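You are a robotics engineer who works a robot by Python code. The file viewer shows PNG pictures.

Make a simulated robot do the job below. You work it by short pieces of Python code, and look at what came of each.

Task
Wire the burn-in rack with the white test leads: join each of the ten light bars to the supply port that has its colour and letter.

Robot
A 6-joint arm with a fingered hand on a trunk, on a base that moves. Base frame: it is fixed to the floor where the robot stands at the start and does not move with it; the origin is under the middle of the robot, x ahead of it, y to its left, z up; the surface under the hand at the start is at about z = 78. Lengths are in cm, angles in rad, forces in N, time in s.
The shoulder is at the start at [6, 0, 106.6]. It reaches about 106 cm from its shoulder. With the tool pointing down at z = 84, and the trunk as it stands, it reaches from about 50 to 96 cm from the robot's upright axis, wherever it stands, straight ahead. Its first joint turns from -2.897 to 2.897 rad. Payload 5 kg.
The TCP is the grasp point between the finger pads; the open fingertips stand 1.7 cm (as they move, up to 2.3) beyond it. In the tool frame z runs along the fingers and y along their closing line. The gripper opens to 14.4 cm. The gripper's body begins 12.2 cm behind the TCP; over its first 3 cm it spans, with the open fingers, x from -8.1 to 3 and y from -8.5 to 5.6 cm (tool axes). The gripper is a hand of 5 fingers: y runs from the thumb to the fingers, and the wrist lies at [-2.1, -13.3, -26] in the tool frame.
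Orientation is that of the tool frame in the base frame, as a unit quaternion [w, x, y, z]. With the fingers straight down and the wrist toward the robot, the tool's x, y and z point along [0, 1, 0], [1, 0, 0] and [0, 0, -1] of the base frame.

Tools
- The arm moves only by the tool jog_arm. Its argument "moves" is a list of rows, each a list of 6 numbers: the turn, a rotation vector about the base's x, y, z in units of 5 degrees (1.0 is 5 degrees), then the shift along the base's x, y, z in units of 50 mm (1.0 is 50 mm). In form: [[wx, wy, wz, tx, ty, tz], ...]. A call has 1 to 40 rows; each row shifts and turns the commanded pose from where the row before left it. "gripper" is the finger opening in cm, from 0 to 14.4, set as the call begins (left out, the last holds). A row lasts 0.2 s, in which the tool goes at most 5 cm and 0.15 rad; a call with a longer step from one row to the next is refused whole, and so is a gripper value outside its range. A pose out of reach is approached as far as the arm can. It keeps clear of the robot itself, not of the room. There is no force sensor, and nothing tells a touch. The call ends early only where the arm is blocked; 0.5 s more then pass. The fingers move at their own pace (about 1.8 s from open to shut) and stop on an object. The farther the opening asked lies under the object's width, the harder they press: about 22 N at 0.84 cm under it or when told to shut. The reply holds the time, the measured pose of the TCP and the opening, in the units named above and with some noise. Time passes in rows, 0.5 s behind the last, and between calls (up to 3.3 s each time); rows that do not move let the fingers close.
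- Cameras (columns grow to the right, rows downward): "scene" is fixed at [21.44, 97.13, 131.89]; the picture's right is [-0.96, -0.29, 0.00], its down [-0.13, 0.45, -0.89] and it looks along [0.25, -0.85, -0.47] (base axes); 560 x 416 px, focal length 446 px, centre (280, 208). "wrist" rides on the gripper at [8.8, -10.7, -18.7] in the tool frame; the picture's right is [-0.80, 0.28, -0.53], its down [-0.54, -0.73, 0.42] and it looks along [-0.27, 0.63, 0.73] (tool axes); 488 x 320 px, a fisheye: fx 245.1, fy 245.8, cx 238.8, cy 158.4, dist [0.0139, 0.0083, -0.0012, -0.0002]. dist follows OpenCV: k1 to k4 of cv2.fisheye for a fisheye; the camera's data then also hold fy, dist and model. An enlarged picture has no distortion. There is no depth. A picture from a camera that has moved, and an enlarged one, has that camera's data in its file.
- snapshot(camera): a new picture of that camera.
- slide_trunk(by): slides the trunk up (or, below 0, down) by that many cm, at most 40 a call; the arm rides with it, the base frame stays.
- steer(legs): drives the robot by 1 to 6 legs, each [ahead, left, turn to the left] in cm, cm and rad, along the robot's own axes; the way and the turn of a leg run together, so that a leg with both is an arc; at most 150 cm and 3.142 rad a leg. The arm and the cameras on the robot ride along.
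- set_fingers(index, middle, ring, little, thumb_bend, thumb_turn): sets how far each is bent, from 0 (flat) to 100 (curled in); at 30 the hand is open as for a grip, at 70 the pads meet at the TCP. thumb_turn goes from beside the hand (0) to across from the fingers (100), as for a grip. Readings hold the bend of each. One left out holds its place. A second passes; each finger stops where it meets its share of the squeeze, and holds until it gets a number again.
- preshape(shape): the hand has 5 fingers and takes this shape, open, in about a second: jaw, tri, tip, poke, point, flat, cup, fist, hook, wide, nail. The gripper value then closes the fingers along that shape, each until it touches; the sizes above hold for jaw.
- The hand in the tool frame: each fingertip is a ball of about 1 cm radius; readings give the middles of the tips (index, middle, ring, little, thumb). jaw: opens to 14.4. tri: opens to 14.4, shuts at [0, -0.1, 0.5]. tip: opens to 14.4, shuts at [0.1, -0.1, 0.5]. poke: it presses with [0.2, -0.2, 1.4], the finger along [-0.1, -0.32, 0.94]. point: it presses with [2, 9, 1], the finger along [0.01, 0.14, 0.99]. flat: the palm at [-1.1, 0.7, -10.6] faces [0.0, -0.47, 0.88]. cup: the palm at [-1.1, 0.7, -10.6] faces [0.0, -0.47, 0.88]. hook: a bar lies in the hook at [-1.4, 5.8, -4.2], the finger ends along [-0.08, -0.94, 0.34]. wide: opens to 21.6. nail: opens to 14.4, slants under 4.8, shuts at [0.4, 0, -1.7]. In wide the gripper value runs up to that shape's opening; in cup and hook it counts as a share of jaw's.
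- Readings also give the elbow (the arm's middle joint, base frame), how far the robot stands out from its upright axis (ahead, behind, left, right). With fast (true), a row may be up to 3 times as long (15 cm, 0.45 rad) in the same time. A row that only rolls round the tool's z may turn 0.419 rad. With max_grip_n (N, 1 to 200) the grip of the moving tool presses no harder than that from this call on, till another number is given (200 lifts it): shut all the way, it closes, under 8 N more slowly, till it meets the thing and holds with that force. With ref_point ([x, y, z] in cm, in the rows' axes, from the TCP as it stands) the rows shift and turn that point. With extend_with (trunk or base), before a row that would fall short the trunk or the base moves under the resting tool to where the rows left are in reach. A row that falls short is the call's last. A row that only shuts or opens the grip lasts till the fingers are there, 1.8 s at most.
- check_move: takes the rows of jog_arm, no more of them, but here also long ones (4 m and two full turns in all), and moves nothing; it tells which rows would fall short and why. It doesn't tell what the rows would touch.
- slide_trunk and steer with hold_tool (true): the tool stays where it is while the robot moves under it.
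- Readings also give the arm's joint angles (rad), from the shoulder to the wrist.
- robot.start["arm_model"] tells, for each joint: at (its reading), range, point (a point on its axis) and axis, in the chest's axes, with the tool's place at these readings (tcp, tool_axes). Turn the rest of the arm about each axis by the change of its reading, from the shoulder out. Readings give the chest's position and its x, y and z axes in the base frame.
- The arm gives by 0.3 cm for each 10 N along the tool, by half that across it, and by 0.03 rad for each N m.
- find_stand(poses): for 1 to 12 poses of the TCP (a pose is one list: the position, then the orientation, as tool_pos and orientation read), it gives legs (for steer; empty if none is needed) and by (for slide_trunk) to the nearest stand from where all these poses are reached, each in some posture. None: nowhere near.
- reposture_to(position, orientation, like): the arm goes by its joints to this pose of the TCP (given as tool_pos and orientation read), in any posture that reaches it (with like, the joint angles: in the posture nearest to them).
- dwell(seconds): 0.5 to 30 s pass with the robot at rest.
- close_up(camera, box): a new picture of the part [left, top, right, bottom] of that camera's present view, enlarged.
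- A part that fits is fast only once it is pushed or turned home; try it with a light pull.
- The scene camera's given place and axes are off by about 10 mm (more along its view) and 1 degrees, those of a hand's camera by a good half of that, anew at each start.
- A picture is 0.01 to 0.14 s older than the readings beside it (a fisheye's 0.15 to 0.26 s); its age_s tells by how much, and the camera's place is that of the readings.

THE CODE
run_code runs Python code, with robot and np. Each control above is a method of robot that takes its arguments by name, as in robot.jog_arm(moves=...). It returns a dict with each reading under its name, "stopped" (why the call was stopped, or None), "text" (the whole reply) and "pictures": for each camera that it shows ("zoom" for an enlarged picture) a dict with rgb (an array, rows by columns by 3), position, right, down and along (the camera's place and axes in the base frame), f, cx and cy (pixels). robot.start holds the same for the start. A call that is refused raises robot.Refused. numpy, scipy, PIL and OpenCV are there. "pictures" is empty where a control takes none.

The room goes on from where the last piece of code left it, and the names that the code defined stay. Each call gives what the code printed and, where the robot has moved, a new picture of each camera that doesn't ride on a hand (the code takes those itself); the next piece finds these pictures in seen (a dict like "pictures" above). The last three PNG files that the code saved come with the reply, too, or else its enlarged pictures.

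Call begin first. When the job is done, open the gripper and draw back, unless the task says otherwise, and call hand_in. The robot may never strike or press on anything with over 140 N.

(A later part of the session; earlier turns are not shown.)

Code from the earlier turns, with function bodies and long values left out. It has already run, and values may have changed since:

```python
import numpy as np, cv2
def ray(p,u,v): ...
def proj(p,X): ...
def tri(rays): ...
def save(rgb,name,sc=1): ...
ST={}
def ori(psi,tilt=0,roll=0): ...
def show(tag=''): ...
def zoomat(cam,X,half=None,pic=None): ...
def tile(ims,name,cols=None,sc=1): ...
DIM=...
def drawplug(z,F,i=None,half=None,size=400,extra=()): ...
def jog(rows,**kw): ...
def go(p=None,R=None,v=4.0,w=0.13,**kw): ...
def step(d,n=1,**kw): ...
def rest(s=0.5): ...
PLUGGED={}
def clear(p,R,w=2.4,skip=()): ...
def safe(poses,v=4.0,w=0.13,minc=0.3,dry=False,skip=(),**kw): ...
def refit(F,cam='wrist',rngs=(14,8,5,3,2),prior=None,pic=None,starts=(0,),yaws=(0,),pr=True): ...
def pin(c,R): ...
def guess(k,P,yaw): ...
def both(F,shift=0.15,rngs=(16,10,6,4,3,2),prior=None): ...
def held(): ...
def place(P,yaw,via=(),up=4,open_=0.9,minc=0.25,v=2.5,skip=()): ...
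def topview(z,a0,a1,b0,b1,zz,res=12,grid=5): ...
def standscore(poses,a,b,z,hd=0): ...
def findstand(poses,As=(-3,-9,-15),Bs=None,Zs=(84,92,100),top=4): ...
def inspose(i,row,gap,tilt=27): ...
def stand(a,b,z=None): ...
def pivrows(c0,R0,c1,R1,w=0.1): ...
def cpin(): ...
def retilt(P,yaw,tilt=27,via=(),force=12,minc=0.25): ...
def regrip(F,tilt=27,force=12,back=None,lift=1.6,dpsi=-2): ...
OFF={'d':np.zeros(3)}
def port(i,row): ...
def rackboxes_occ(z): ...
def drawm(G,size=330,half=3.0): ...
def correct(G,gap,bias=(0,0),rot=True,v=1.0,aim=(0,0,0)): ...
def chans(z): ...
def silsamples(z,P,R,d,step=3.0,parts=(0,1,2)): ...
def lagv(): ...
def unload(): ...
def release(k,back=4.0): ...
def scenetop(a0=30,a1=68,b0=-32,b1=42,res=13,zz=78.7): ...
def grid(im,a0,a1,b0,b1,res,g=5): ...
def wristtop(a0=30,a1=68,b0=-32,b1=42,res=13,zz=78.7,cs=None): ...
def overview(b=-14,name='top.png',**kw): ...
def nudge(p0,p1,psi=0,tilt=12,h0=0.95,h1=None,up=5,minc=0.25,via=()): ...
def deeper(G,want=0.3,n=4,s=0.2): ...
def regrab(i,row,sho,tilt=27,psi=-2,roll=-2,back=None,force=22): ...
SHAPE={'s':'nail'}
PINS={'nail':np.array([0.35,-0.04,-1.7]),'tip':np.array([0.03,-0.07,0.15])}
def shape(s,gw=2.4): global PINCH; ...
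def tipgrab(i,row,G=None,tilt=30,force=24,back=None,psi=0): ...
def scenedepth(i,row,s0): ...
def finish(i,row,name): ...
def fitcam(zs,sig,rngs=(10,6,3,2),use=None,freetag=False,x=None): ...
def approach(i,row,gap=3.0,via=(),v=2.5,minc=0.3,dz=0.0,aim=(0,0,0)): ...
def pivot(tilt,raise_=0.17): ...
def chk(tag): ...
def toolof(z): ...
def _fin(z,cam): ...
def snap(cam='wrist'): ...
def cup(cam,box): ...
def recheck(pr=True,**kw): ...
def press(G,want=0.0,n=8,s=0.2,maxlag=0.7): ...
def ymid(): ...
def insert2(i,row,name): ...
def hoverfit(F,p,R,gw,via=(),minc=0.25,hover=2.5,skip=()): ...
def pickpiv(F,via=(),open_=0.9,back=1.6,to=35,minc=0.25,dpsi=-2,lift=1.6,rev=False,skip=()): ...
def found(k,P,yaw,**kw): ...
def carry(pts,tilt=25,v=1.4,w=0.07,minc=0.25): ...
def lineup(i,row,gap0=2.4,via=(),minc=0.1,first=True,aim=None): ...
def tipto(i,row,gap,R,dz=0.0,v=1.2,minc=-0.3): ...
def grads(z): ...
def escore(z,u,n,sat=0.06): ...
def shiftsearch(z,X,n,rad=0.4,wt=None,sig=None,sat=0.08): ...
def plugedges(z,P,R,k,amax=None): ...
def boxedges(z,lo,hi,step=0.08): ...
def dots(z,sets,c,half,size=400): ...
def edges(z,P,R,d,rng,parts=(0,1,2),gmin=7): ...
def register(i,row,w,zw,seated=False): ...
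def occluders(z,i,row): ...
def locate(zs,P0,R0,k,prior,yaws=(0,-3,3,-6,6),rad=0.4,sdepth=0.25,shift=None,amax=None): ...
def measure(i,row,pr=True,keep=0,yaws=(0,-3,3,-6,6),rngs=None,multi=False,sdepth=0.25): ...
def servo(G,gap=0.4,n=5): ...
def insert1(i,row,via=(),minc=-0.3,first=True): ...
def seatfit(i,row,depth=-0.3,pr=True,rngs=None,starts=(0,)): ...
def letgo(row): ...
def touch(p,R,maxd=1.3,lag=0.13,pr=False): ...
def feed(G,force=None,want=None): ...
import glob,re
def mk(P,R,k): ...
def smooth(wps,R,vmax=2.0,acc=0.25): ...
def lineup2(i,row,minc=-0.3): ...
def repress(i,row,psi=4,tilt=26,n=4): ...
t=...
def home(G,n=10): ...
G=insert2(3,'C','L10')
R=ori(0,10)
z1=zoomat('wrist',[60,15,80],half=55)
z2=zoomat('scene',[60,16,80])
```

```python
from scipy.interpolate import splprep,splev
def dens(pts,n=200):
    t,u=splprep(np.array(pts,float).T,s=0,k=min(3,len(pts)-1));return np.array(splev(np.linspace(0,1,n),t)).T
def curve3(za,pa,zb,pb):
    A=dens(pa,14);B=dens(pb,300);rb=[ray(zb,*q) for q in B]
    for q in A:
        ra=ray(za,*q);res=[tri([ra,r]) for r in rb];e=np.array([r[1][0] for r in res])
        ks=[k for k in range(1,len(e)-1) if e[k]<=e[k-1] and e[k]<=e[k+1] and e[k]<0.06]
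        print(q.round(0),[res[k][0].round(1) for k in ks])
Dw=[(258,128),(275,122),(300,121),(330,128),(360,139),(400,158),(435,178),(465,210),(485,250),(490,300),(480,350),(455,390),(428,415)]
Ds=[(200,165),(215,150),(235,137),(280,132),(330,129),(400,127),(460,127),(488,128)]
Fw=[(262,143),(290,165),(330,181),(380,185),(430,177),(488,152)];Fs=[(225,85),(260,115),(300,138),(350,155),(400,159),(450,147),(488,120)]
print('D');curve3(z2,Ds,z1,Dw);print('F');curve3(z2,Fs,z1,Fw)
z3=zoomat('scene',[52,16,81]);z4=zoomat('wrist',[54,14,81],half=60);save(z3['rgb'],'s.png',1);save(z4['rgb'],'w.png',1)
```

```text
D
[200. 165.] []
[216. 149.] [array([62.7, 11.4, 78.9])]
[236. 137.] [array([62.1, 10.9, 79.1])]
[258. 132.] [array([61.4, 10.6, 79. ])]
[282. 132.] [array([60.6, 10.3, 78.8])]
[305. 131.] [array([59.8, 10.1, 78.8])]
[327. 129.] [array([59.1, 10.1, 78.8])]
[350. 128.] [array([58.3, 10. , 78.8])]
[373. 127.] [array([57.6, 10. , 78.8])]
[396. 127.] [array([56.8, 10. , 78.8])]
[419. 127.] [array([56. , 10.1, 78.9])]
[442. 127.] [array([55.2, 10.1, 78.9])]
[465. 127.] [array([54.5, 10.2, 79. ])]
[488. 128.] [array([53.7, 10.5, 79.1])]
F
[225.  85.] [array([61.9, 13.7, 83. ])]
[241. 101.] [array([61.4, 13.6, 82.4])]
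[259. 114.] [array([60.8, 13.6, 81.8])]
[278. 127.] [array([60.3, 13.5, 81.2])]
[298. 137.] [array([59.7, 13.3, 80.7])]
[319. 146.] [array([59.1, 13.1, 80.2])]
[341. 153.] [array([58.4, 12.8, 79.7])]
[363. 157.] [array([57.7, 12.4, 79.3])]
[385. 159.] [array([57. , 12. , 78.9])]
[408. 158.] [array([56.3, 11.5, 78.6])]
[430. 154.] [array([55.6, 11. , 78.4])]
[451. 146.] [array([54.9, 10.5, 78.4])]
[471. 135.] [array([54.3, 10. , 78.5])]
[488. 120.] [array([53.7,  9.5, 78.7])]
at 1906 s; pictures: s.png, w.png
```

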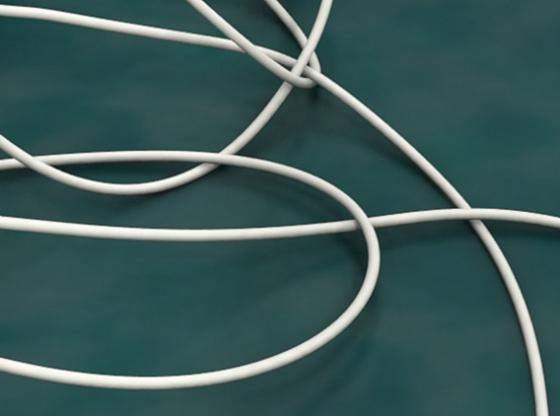

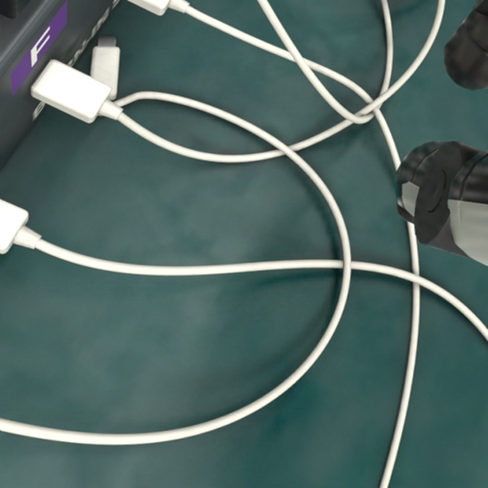

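```python
Ds=[(100,158),(160,156),(220,158),(270,167),(320,185),(355,210),(373,245),(372,280),(355,312),(320,340),(270,363),(200,378),(120,383),(50,376),(0,364)]
Dw=[(160,98),(200,108),(250,127),(290,153),(320,185),(340,222),(347,262),(342,305),(322,347),(290,383),(245,412),(190,431),(130,439),(60,435),(0,425)]
print('D');curve3(z3,Ds,z4,Dw)
print('L8');curve3(z3,[(0,222),(100,231),(200,236),(300,231),(365,224),(430,215),(480,213),(560,221)],z4,[(40,243),(80,262),(130,271),(200,270),(270,266),(345,265),(415,279),(460,306),(488,338)])
print(PINS,SHAPE)
```

```text
D
[100. 158.] [array([58.1, 10. , 78.8]), array([56.6, 24.7, 89. ])]
[158. 156.] [array([56.2, 10. , 78.9]), array([55.1, 24.1, 88.7])]
[215. 158.] [array([54.2, 10.4, 79.1]), array([53.6, 23.3, 88. ])]
[272. 168.] [array([52.3, 11.3, 79.3]), array([52.1, 21.9, 86.7])]
[326. 188.] [array([50.5, 12.8, 79.5]), array([50.5, 19.7, 84.4])]
[367. 228.] [array([49.3, 15.9, 80.2])]
[370. 285.] [array([49.1, 12.6, 75.4]), array([49.2, 17.7, 79.3])]
[335. 330.] [array([50.2,  8.7, 70.5]), array([50.3, 20.2, 79.6])]
[284. 358.] [array([52.1,  6.3, 67.3]), array([51.8, 21.9, 79.9])]
[229. 373.] [array([54.2,  4.9, 65.5]), array([53.4, 23. , 80.2])]
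[171. 381.] [array([56.5,  4.4, 64.7]), array([55. , 23.8, 80.6])]
[114. 383.] [array([58.6,  4.5, 64.7]), array([56.6, 24.4, 81. ])]
[ 56. 377.] [array([60.7,  5.1, 65.5]), array([58.2, 24.8, 81.6])]
[  0. 364.] [array([59.7, 25.1, 82.3])]
L8
[  0. 222.] [array([60.2, 19.4, 83. ])]
[ 43. 226.] [array([59. , 19.1, 82.7])]
[ 86. 230.] [array([57.8, 18.6, 82.2])]
[129. 233.] [array([56.6, 18. , 81.5])]
[172. 236.] [array([55.3, 17.2, 80.9])]
[216. 236.] [array([54. , 16.5, 80.3])]
[259. 234.] [array([52.7, 15.8, 79.9])]
[302. 231.] [array([51.3, 15.1, 79.5])]
[345. 227.] [array([49.9, 14.4, 79.2])]
[388. 221.] [array([48.5, 13.9, 79.1])]
[431. 215.] [array([47.2, 13.6, 79. ])]
[474. 213.] [array([45.7, 13.5, 79. ])]
[517. 215.] [array([44.3, 13.5, 79. ])]
[560. 221.] [array([43. , 13.9, 79. ])]
{'nail': array([ 0.35, -0.04, -1.7 ]), 'tip': array([ 0.03, -0.07,  0.15])} {'s': 'tip'}
at 1906 s; pictures: none, as the robot has not moved
```

```python
c=np.array([51.4,12.0,79.55])
for tl in(0,8,15):
    R=ori(-38,tl);print(tl,clear(pin(c,R),R,1.7))
R=ori(-38,10)
safe([(pin(c+[-1,0,10],R),R),(pin(c+[0,0,2.2],R),R)],gripper=1.7,v=2.5);rest()
z=zoomat('wrist',c,half=40);s=zoomat('scene',c)
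def mark(z,pts,r=5):
    im=np.ascontiguousarray(z['rgb'].copy())
    for P in pts:
        u=proj(z,np.array(P,float));cv2.circle(im,tuple(np.round(u).astype(int).ravel()[:2]),r,(255,0,0),1)
    return im
import cv2
pts=[(54.2,10.4,79.1),(52.3,11.3,79.3),(50.5,12.8,79.5),c,cpin()]
tile([mark(z,pts)[:416,:488],mark(s,pts)[:416,:488]],'t.png',2);print(cpin())
```

```text
0 (1.52, 'tags')
8 (2.57, 'table')
15 (2.5, 'table')
[51.4  12.   81.75]
at 1908 s; pictures: scene, t.png
```

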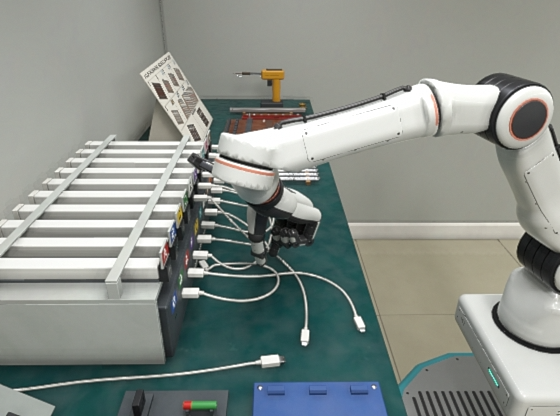

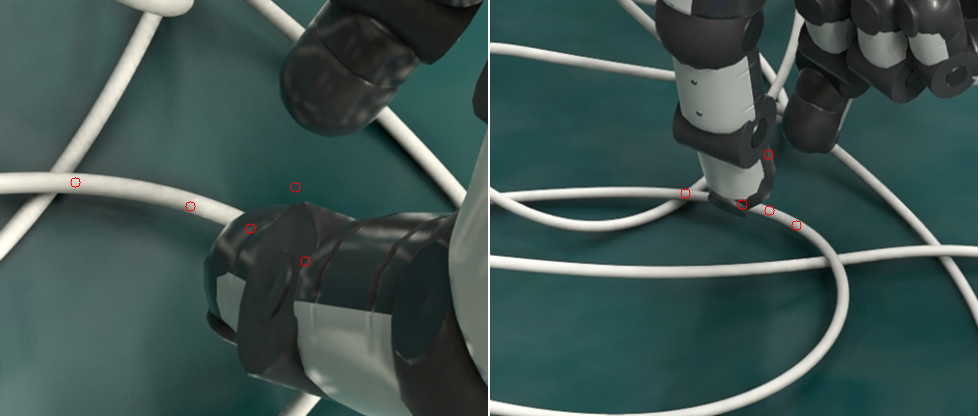

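```python
c=np.array([51.35,11.9,79.5]);go(pin(c,R),R,v=0.6);rest();print(lagv(),cpin())
jog([[0]*6]*2,gripper=0,max_grip_n=6);rest();print(ST['r']['grip_width'],lagv())
step([0,0,1.5],3);rest();print(ST['r']['grip_width'])
z=zoomat('wrist',cpin(),half=40);s=zoomat('scene',cpin()+[4,0,0]);tile([z['rgb'][:416,:488],s['rgb'][:416,:488]],'t.png',2)
```

```text
[-0.125 -0.163  0.107] [51.35 11.9  79.5 ]
0.01 [-0.124 -0.194  0.137]
0.01
at 1914 s; pictures: scene, t.png
```

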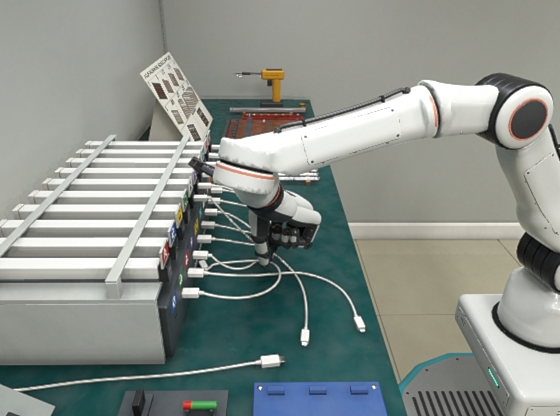

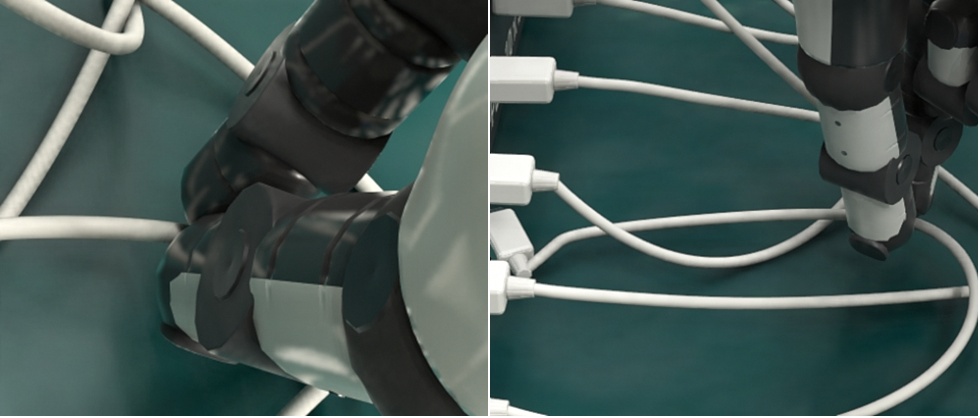

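```python
s0=zoomat('scene',[55,12,81]);step([0,0,2],3);rest();s1=zoomat('scene',[55,12,81]);print(ST['r']['grip_width'])
tile([s0['rgb'],s1['rgb']],'t.png',2)
```

```text
0.01
at 1915 s; pictures: scene, t.png
```

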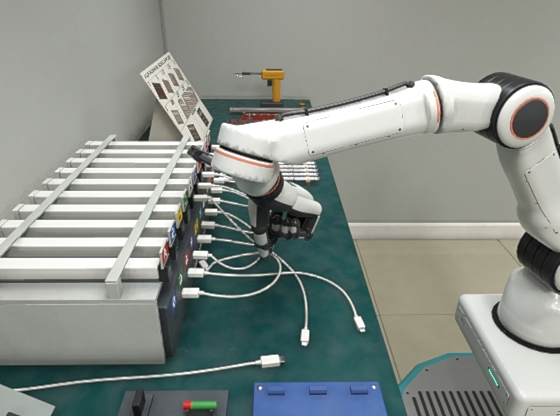

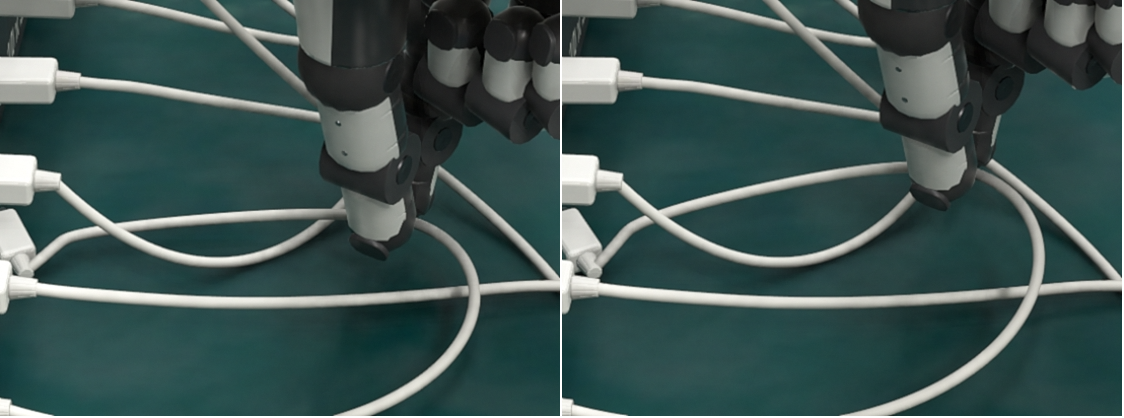

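```python
safe([(pin((48,12,85.5),R),R),(pin((45,13.5,86.5),R),R)],v=0.7);rest()
s1=zoomat('scene',[55,12,81]);z=zoomat('wrist',[57,12,80],half=60);tile([s1['rgb'][:416,:488],z['rgb'][:416,:488]],'t.png',2);print(ST['r']['grip_width'])
```

```text
0.01
at 1918 s; pictures: scene, t.png
```

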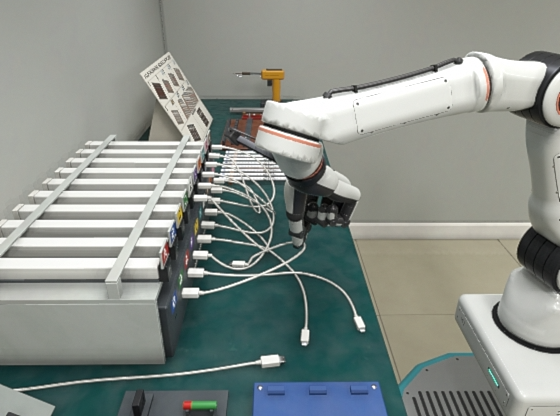

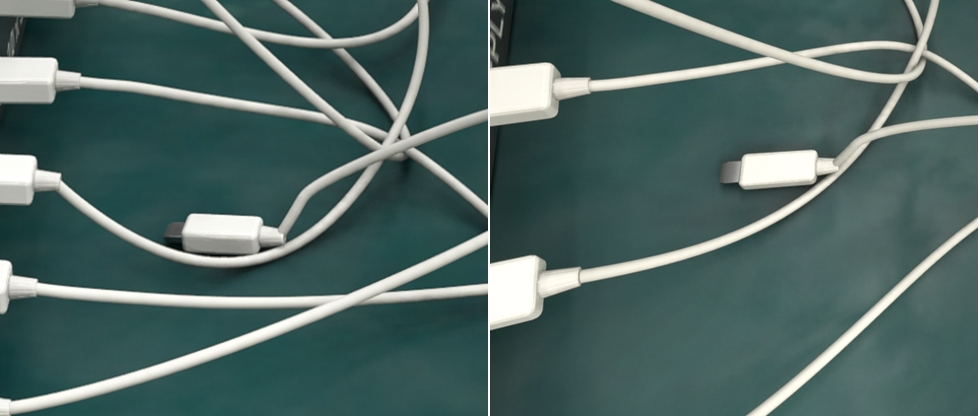

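```python
safe([(pin((45,14.5,88.5),R),R),(pin((43,18,86),R),R)],v=0.6);rest()
s1=zoomat('scene',[52,13,81]);z=zoomat('wrist',[53,12,80],half=60);tile([s1['rgb'][:416,:488],z['rgb'][:416,:488]],'t.png',2);print(ST['r']['grip_width'])
```

```text
0.01
at 1922 s; pictures: scene, t.png
```

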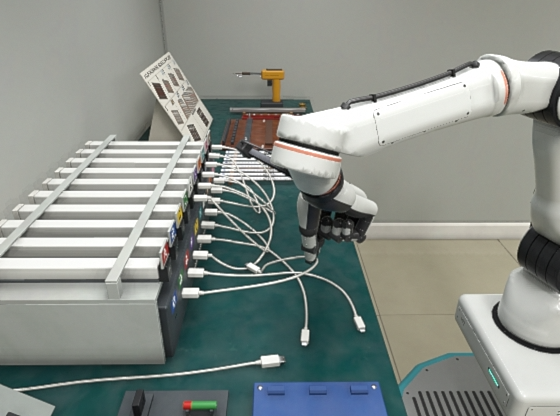

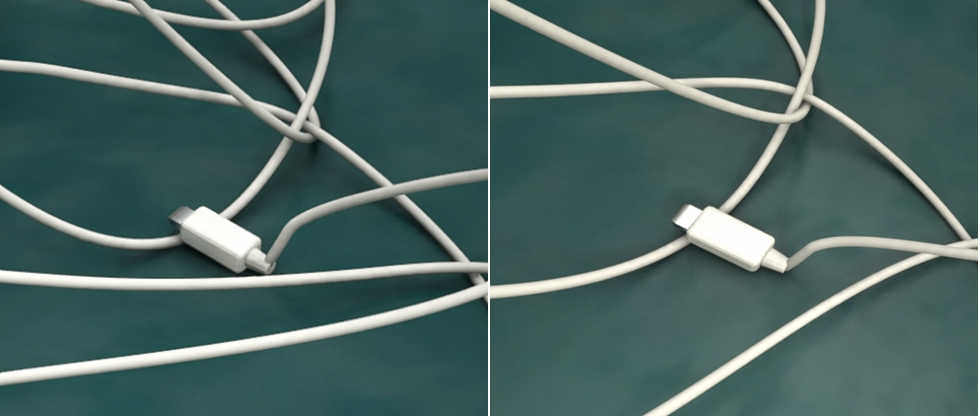

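```python
safe([(pin((42,18.5,81.3),R),R)],v=0.7);jog([[0]*6]*2,gripper=1.8);step([0,0,4],3)
R=ori(-35,5);safe([(pin((49,14,87),R),R)],v=2);rest()
s1=zoomat('scene',[52,13,81]);z=zoomat('wrist',[53,12,80],half=60);tile([s1['rgb'][:416,:488],z['rgb'][:416,:488]],'t.png',2)
F=refit(guess('C',(54.5,10.7),-35),starts=(-0.5,0,0.5),yaws=(0,-8,8),rngs=(24,14,8,5,3,2));B=both(F);save(drawplug(B['zs'][0] if 'zs' in B else F['z'],B,half=3.5),'t2.png')
```

```text
C wrist [55.19 11.13 78.9 ] [-38.  -0.   0.] inl [136] [148] [0.52]
[55.18 11.27 79.34] [-35.4   7.9  -0.3] inl [135, 133] [143, 145] [0.39, 0.39] sh [ 0.1   0.02 -0.11 -0.  ] hand [ 5.61  1.55 -8.83] [-0.6  2.8 -0.3]
at 1928 s; pictures: scene, t.png, t2.png
```

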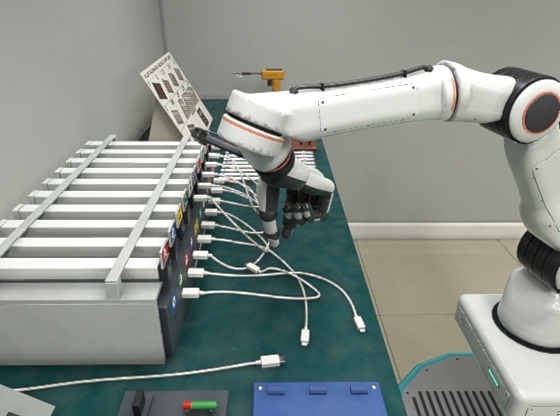

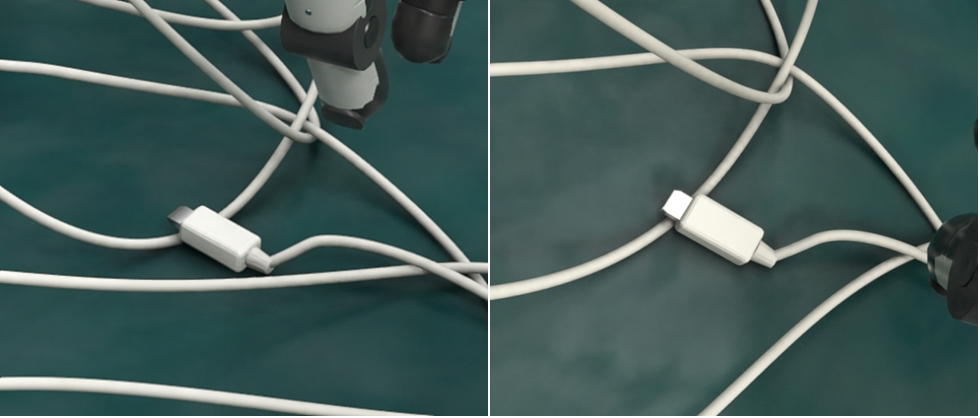

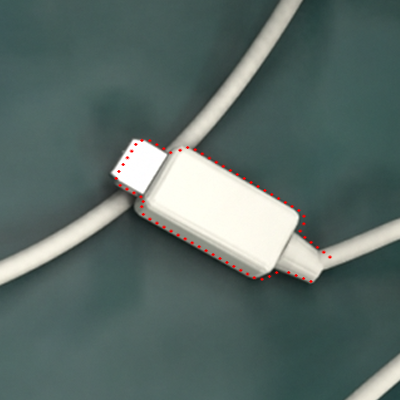

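```python
c=B['P']+B['R']@[-1.65,0,0]+[0.1,0,0];c[2]=79.48
for tl in(5,12,18): R=ori(-35,tl);print(tl,clear(pin(c,R),R,2.1))
R=ori(-35,14)
safe([(pin(c+[0,0,2.5],R),R)],gripper=2.1,v=2);rest();go(pin(c,R),R,v=0.6);rest();print(lagv(),cpin())
jog([[0]*6]*2,gripper=0,max_grip_n=10);rest();print(ST['r']['grip_width'],lagv())
step([0,0,2.0],4);rest();print(ST['r']['grip_width'])
B0=dict(B);B0['P']=B['P']+[0,0,2.0];B2=both(B0);z=zoomat('wrist',cpin(),half=40);s=zoomat('scene',cpin());tile([z['rgb'][:416,:488],s['rgb'][:416,:488]],'t.png',2)
```

```text
5 (2.15, 'tags')
12 (2.46, 'table')
18 (2.38, 'table')
[-0.138 -0.122  0.222] [53.952 12.218 79.48 ]
0.84 [-0.144 -0.141  0.222]
0.01
[56.02 12.2  82.47] [ 47.7  42.1 -85.7] inl [9, 0] [99, 99] [0.65, None] sh [ 0. -0.  0.  0.] hand [ 1.71  0.31 -1.55] [ 70.8  39.1 -67.7]
at 1935 s; pictures: scene, t.png
```

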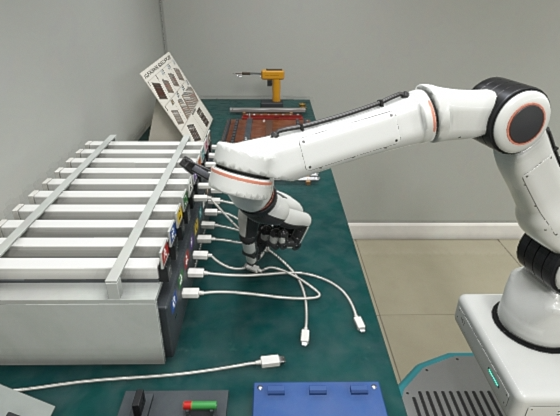

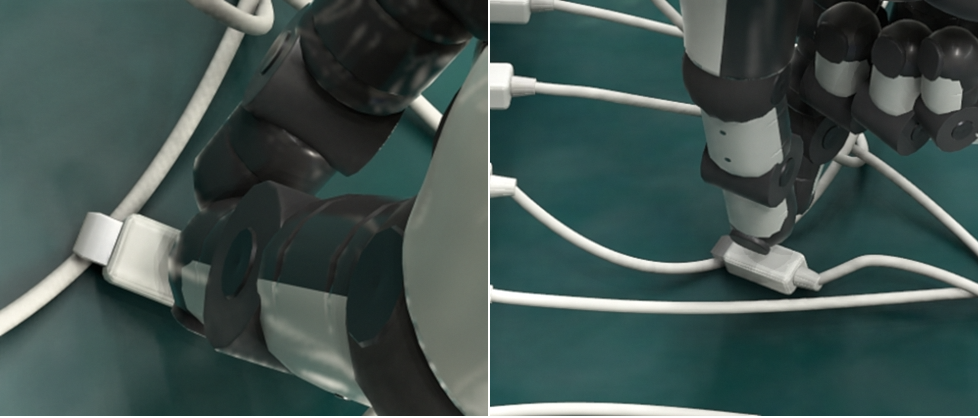

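```python
R=ori(-20,5);safe([(pin(cpin()+[-1,0,4],R),R),(pin((45,13,87),R),R)],v=2,gripper=1.7);rest()
s1=zoomat('scene',[51,13,80]);z=zoomat('wrist',[51,13,80],half=45);save(s1['rgb'],'s.png');save(z['rgb'],'w.png')
```

```text
at 1938 s; pictures: scene, s.png, w.png
```

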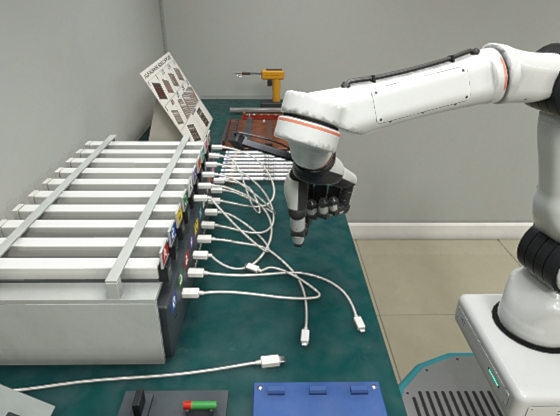

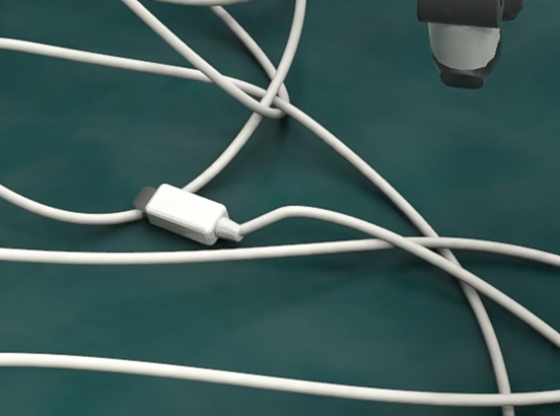

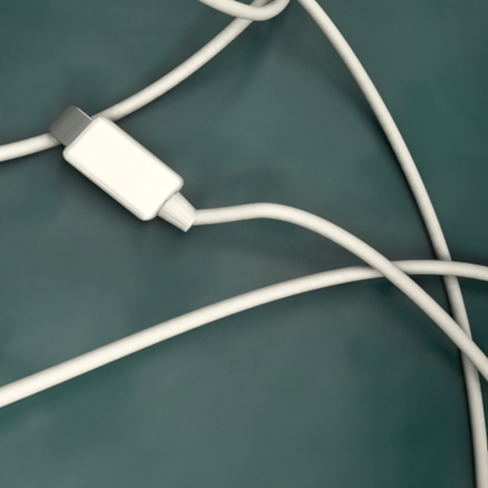

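```python
print('D');curve3(s1,[(242,230),(265,220),(292,211),(320,215),(355,225),(400,241),(440,262),(490,291)],z,[(190,217),(225,214),(265,210),(300,217),(345,238),(390,270),(440,315),(485,365)])
print('L8');curve3(s1,[(130,258),(200,256),(280,251),(360,245),(440,242),(500,248)],z,[(0,396),(80,365),(160,333),(240,302),(320,280),(400,267),(488,273)])
```

```text
D
[242. 230.] [array([52.3, 12.8, 79.1])]
[261. 222.] [array([51.7, 12.7, 79.3])]
[280. 214.] [array([51. , 12.6, 79.6])]
[300. 211.] [array([50.4, 12.7, 79.8])]
[321. 215.] [array([49.7, 12.8, 79.7])]
[341. 221.] [array([49.1, 13.1, 79.6])]
[361. 227.] [array([48.4, 13.4, 79.6])]
[380. 233.] [array([47.8, 13.8, 79.6])]
[400. 241.] [array([47.2, 14.2, 79.6])]
[418. 250.] [array([46.6, 14.6, 79.5])]
[436. 260.] [array([46. , 15. , 79.4])]
[454. 270.] [array([45.5, 15.4, 79.3])]
[472. 281.] []
[490. 291.] []
L8
[130. 258.] [array([55.6, 17.3, 81.3])]
[159. 258.] [array([54.8, 16.8, 80.9])]
[187. 257.] [array([53.9, 16.3, 80.6])]
[216. 255.] [array([53.1, 15.8, 80.3])]
[244. 253.] [array([52.2, 15.3, 80. ])]
[272. 252.] [array([51.3, 14.8, 79.7])]
[301. 249.] [array([50.4, 14.4, 79.5])]
[329. 247.] [array([49.5, 14.1, 79.3])]
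[358. 245.] [array([48.5, 13.8, 79.2])]
[386. 243.] [array([47.6, 13.5, 79.1])]
[415. 242.] [array([46.7, 13.4, 79. ])]
[443. 242.] [array([45.7, 13.3, 79. ])]
[472. 244.] []
[500. 248.] []
at 1938 s; pictures: none, as the robot has not moved
```

```python
R=ori(-15,8);c=np.array([51.05,12.65,79.6]);print(clear(pin(c,R),R,1.3))
safe([(pin(c+[0,0,2.5],R),R)],gripper=1.3,v=2);rest();go(pin(c,R),R,v=0.5);rest();print(lagv())
jog([[0]*6]*2,gripper=0,max_grip_n=6);rest();print(ST['r']['grip_width'])
step([0,0,4],6);rest();print(ST['r']['grip_width'])
z=zoomat('wrist',cpin()+[1,0,-1],half=50);s=zoomat('scene',cpin()+[0,0,-2]);tile([z['rgb'][:416,:488],s['rgb'][:416,:488]],'t.png',2)
```

```text
(2.62, 'table')
[-0.025 -0.111  0.046]
0.01
0.01
at 1946 s; pictures: scene, t.png
```

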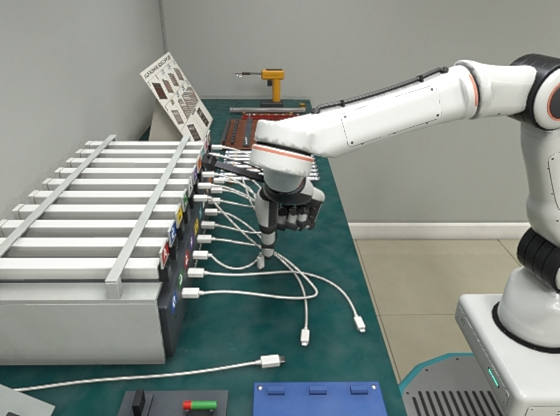

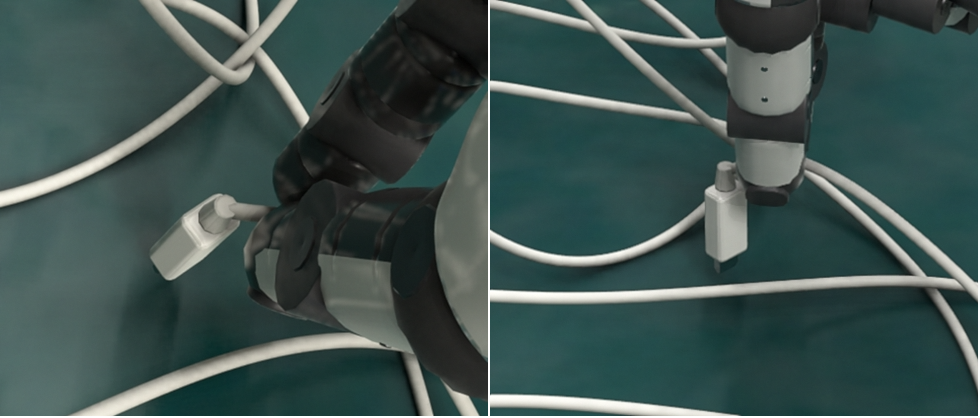

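```python
R=ori(-15,8)
safe([(pin((50.5,12.6,86),R),R),(pin((43,3,86),R),R)],v=1.0);rest(1)
safe([(pin((42.6,3.1,83.2),R),R),(pin((41.2,3.45,82.2),R),R),(pin((39.3,3.9,80.6),R),R),(pin((38.3,4.15,79.9),R),R)],v=0.5);rest()
z=zoomat('wrist',cpin()+[2,0,-1],half=50);s=zoomat('scene',cpin()+[2,0,-1]);tile([z['rgb'][:416,:488],s['rgb'][:416,:488]],'t.png',2)
```

```text
at 1955 s; pictures: scene, t.png
```

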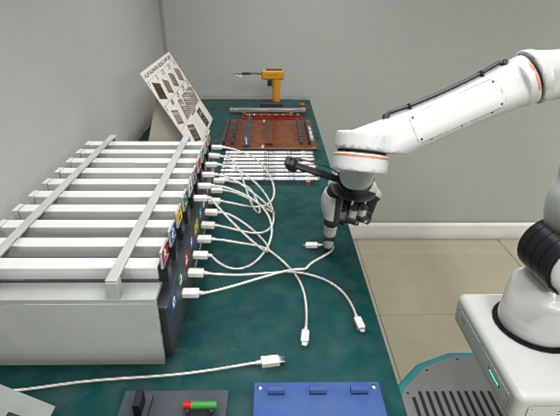

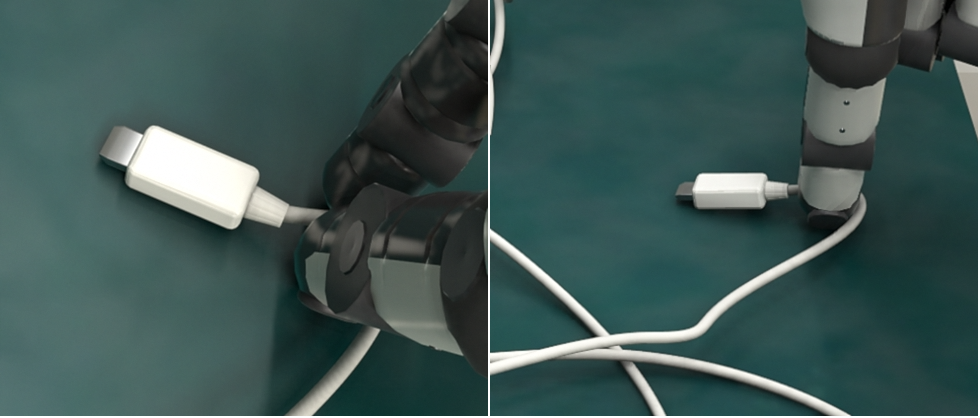

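```python
jog([[0]*6]*2,gripper=1.8);step([0,0,3],3);R=ori(-5,0);safe([(pin((40,4,90),R),R)],v=2.5);shape('nail',2.2)
safe([(pin((40,4,85),R),R)],v=2);rest()
F=refit(guess('C',(43,2.8),-12),starts=(-0.5,0,0.5),yaws=(0,-10,10),rngs=(24,14,8,5,3,2));B=both(F);save(drawplug(F['z'],F,half=5),'t.png');save(scenetop(30,66,-10,42,res=14),'top.png')
```

```text
C wrist [42.86  3.19 78.9 ] [-10.2   0.    0. ] inl [147] [166] [0.45]
[42.69  3.24 78.92] [-10.2   0.1   2.7] inl [145, 132] [164, 144] [0.43, 0.33] sh [ 0.14  0.11 -0.17 -0.01] hand [ 2.85 -0.38 -6.25] [-5.1  0.1  2.6]
at 1965 s; pictures: scene, t.png, top.png
```

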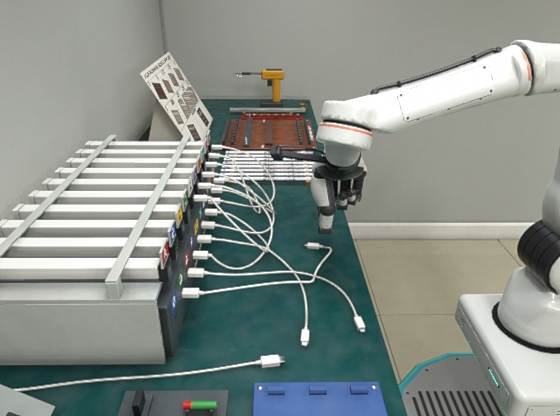

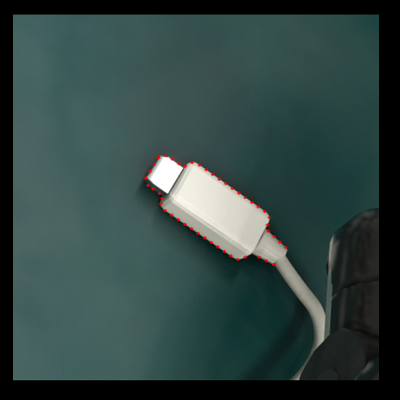

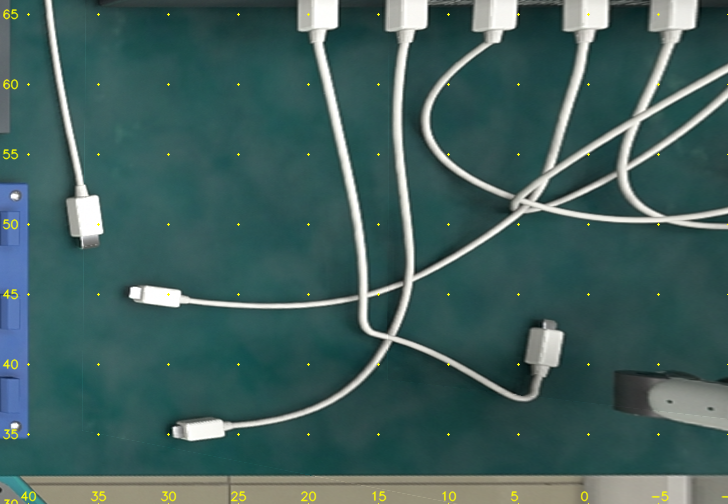

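```python
import os
fs=sorted(glob.glob('**/*_zoom.png',recursive=True)+glob.glob('/tmp/**/*_zoom.png',recursive=True),key=os.path.getmtime)
print(len(fs),fs[-3:],os.getcwd(),os.listdir('.')[:20])
```

```text
1890 ['pics/1578_zoom.png', 'pics/2114_zoom.png', 'pics/123_zoom.png'] /workdir/runs/start0 ['now.json', 'lib13.py', '.link', 'lib9.py', 't.png', 'lib3.py', '.new', 'lib12.py', 'lib23.py', 'lib18.py', 'top.png', 'lib4.py', '.mark', 'lib8.py', 's.png', 'h.png', 'lib11.py', 'w.png', 'lib21.py', '.shown']
at 1965 s; pictures: none, as the robot has not moved
```

```python
from PIL import Image
fs=sorted(glob.glob('pics/*_zoom.png'),key=lambda s:int(re.findall(r'\d+',s)[0]));nums=[int(re.findall(r'\d+',s)[0]) for s in fs]
print(nums[-75:])
sel=[f for f in fs[-75:] if Image.open(f).size[0]==560]
ims=[]
for f in sel[:24]:
    im=np.array(Image.open(f).convert('RGB'))[88:328,160:400].copy();cv2.putText(im,re.findall(r'\d+',f)[0],(4,16),0,0.55,(255,255,0),1);ims.append(im)
tile(ims,'t.png',6)
```

```text
[4817, 4824, 4825, 4826, 4828, 4832, 4833, 4834, 4836, 4840, 4841, 4842, 4843, 4845, 4849, 4850, 4851, 4852, 4854, 4858, 4859, 4860, 4861, 4863, 4867, 4868, 4869, 4870, 4872, 4879, 4880, 4881, 4883, 4885, 4886, 4887, 4889, 4894, 4896, 4897, 4898, 4899, 4902, 4904, 4908, 4910, 4919, 4921, 4924, 4928, 4933, 4935, 4940, 4942, 4950, 4952, 4954, 4956, 4958, 4969, 4971, 4973, 4975, 4980, 4982, 4993, 4995, 5002, 5004, 5014, 5016, 5018, 5019, 5020, 5021]
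at 1965 s; pictures: t.png
```

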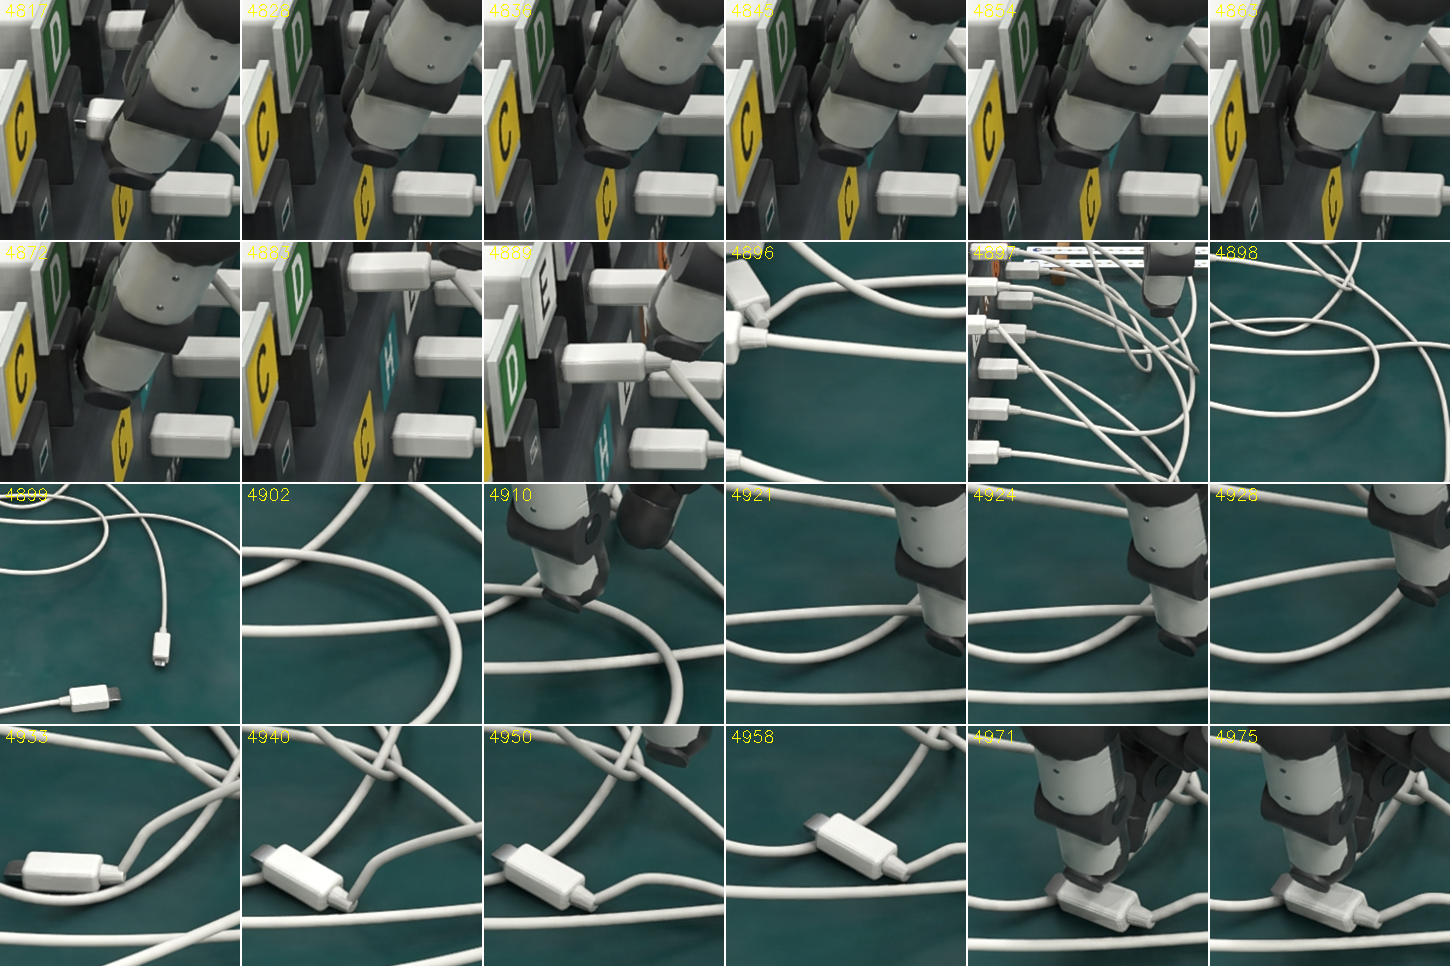

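```python
print([n for n in nums if 4795<n<4830])
ims=[]
for n in [n for n in nums if 4810<n<4830]:
    im=Image.open(f'pics/{n}_zoom.png').convert('RGB');im=np.array(im.resize((400,int(400*im.size[1]/im.size[0]))));o=np.zeros((400,400,3),np.uint8);o[:im.shape[0]]=im;cv2.putText(o,str(n),(4,16),0,0.55,(255,255,0),1);ims.append(o)
tile(ims,'t.png',4)
```

```text
[4804, 4805, 4806, 4808, 4813, 4814, 4815, 4817, 4824, 4825, 4826, 4828]
at 1965 s; pictures: t.png
```

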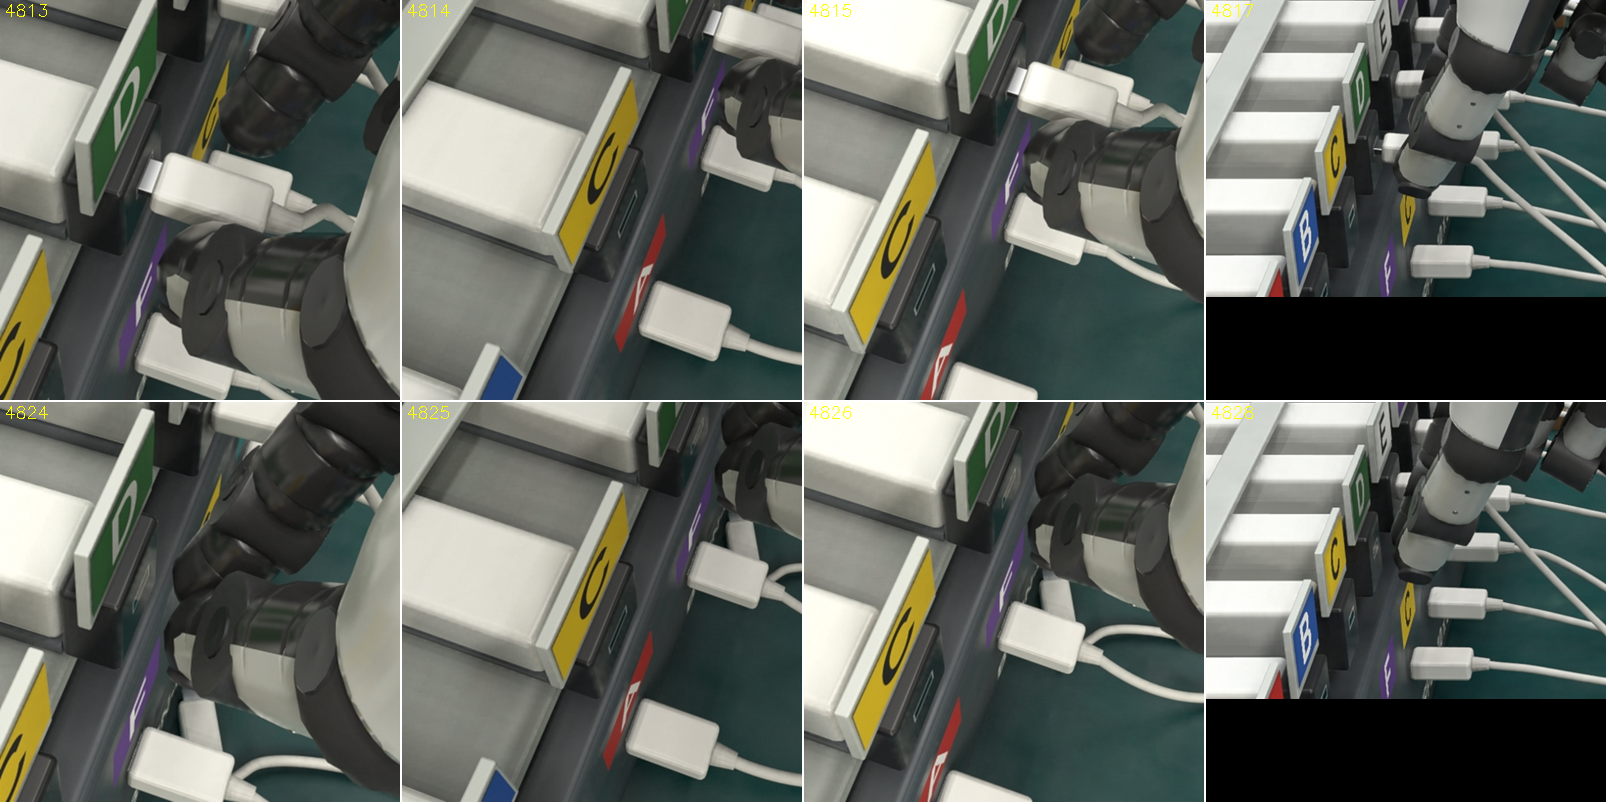

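```python
t='''
def tipgrab(i,row,G=None,tilt=30,force=24,back=None,psi=0):
    k=row;back=back or (1.85 if k=='A' else 1.65);shape('tip',DIM[k][1]+0.9)
    G=seatfit(i,row,-0.2,starts=(0.2,-0.1,-0.4))
    if G['tip'][0]<0.1 or abs(G['ang'][1])>15 or G['inl'][0]<55: return G,False
    OFF['d']=G['off'];R=ori(psi,tilt,-2);c=G['P']+G['R']@[-back,0,0]-OFF['d'];skip=(row+str(i),)
    safe([(pin(c+[-0.8,0.08,2.0],R),R)],v=2,skip=skip,minc=0.1);go(pin(c+[0,0.1,-0.1],R),R,v=0.6);rest();log=[]
    for j in range(5):
        Gs=[seatfit(i,row,G['sho'][0],pr=False) for _ in range(2)];G=Gs[-1]
        if min(g['inl'][0] for g in Gs)<45: print('poor fit',[g['inl'] for g in Gs]);return G,False
        e=np.mean([g['pin'] for g in Gs],0)-[back,-0.08,0.08];log.append(e.round(2))
        if abs(e[0])<0.15 and abs(e[1])<0.065 and abs(e[2])<0.1: break
        if np.abs(e).max()>0.7: print('far',e);return G,False
        step(G['R']@(e*[0.9,0.8,0.8]));rest()
    jog([[0]*6]*3,gripper=0,max_grip_n=5);rest();w1=ST['r']['grip_width']
    if w1<DIM[k][1]-0.45: print('centre',*log,'NOT HELD',w1);return G,False
    jog([[0]*6]*2,gripper=0,max_grip_n=force);rest();print('centre',*log,'w',w1,ST['r']['grip_width'])
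    G2=seatfit(i,row,G['sho'][0])
    return (G2 if G2['inl'][0]>30 else G),ST['r']['grip_width']>DIM[k][1]-0.5
'''
exec(t);open('lib23.py','a').write(t)
G=pickpiv(F,to=0,back=1.75);save(drawplug(G['z'],G),'t.png');show()
```

```text
C wrist [42.95  3.3  78.9 ] [-9.9 -0.   0. ] inl [99] [176] [0.73]
touch (h,lag) [(0.66, 0.08), (0.69, 0.22), (0.71, 0.35)]
in hand [ 1.48 -0.06 -0.27] [ 0.9 -1.4 -1. ] inl [96] w 0.94
in hand [ 1.47 -0.06 -0.36] [ 1.6 -1.3 -0.9] inl [80] w 0.82
 t 1977.1 p [40.91  3.42 78.66] ang [-11.6  -0.2  -0.2] w 0.82 J [-0.08  0.12  1.87 -1.14  1.68  1.52] stop None
at 1977 s; pictures: scene, t.png
```

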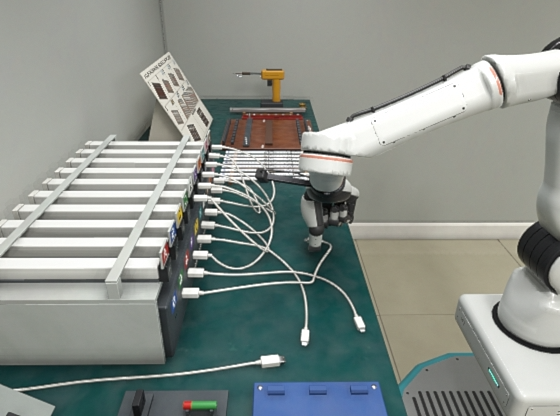

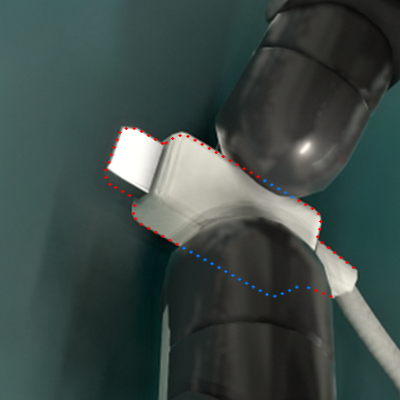

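```python
pts=[((41.5,7,87),-4),((45,13,94.5),4),((55.5,14.2,93.6),8)]
G=carry(pts,tilt=0,v=1.2,w=0.05);G=measure(3,'C')
if ST['r']['grip_width']>0.6: G=lineup2(3,'C')
```

```text
in hand [ 1.53 -0.07 -0.44] [ 1.6 -2.9 -0.3] inl [76] w 0.72
tip [-7.83  0.85  0.74] ang [11.  0. -0.] sc (0.85, 0.66) [68, 45] reg 460 [-0.23  0.09 -0.2 ] hand [ 1.66  0.12 -0.12] w 0.72
tip [-1.62 -0.24  0.3 ] ang [2. 2. 1.] sc (0.78, 0.6) [69, 31] reg 0.92 [-0.29 -0.01 -0.1 ] hand [ 1.7   0.15 -0.06] w 0.72
tip [-0.43 -0.05  0.06] ang [-0.  2.  1.] sc (0.79, 0.63) [48, 36] reg 0.92 [-0.38 -0.04 -0.04] hand [ 1.72  0.15 -0.08] w 0.72
tip [-0.42 -0.12 -0.06] ang [-0.  2.  1.] sc (0.79, 0.55) [57, 33] reg 0.95 [-0.29 -0.14  0.  ] hand [ 1.75  0.2  -0.  ] w 0.72
tip [-0.39  0.11  0.07] ang [-0.  2.  0.] sc (0.79, 0.51) [66, 17] reg 0.92 [-0.33 -0.06 -0.05] hand [ 1.75  0.19 -0.02] w 0.72
tip [-0.4   0.03 -0.  ] ang [-0.  2.  0.] sc (0.79, 0.5) [67, 31] reg 0.94 [-0.32 -0.06 -0.05] hand [ 1.72  0.15 -0.09] w 0.72
at 1990 s; pictures: scene, t.png
```

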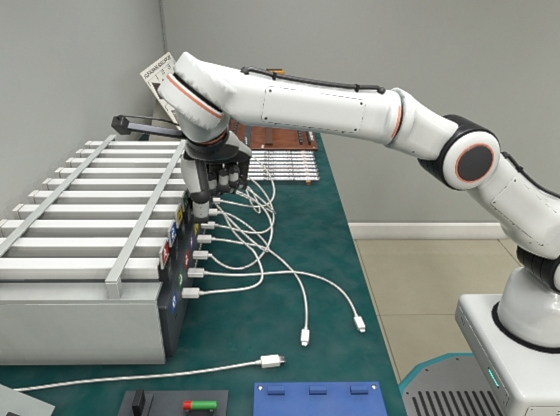

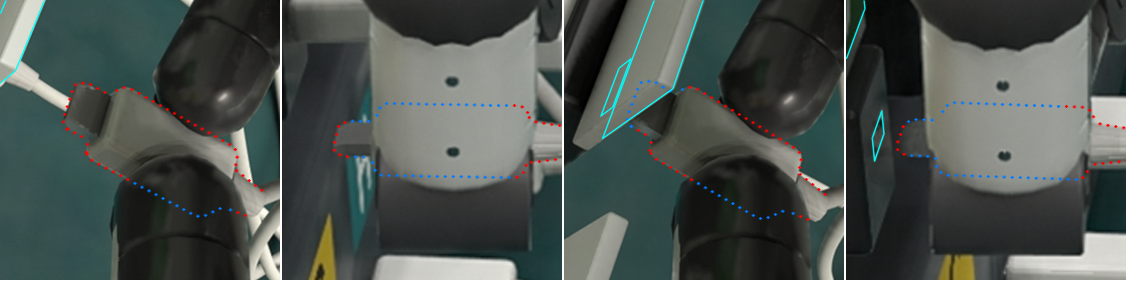

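```python
G=feed(G,force=23);tile(drawm(G,400,2.6),'t.png',4)
```

```text
feed (-0.02 tip[0.12 0.03 0.16] [-1.  2. -0.] 1.64 (0.72, 0.48)) (-0.12 tip[ 0.19 -0.04  0.01] [ 0.  2. -0.] 1.57 (0.68, 0.55)) (-0.04 tip[0.3  0.   0.04] [ 2.  2. -0.] 1.51 (0.65, 0.52)) w 0.55
at 1995 s; pictures: scene, t.png
```

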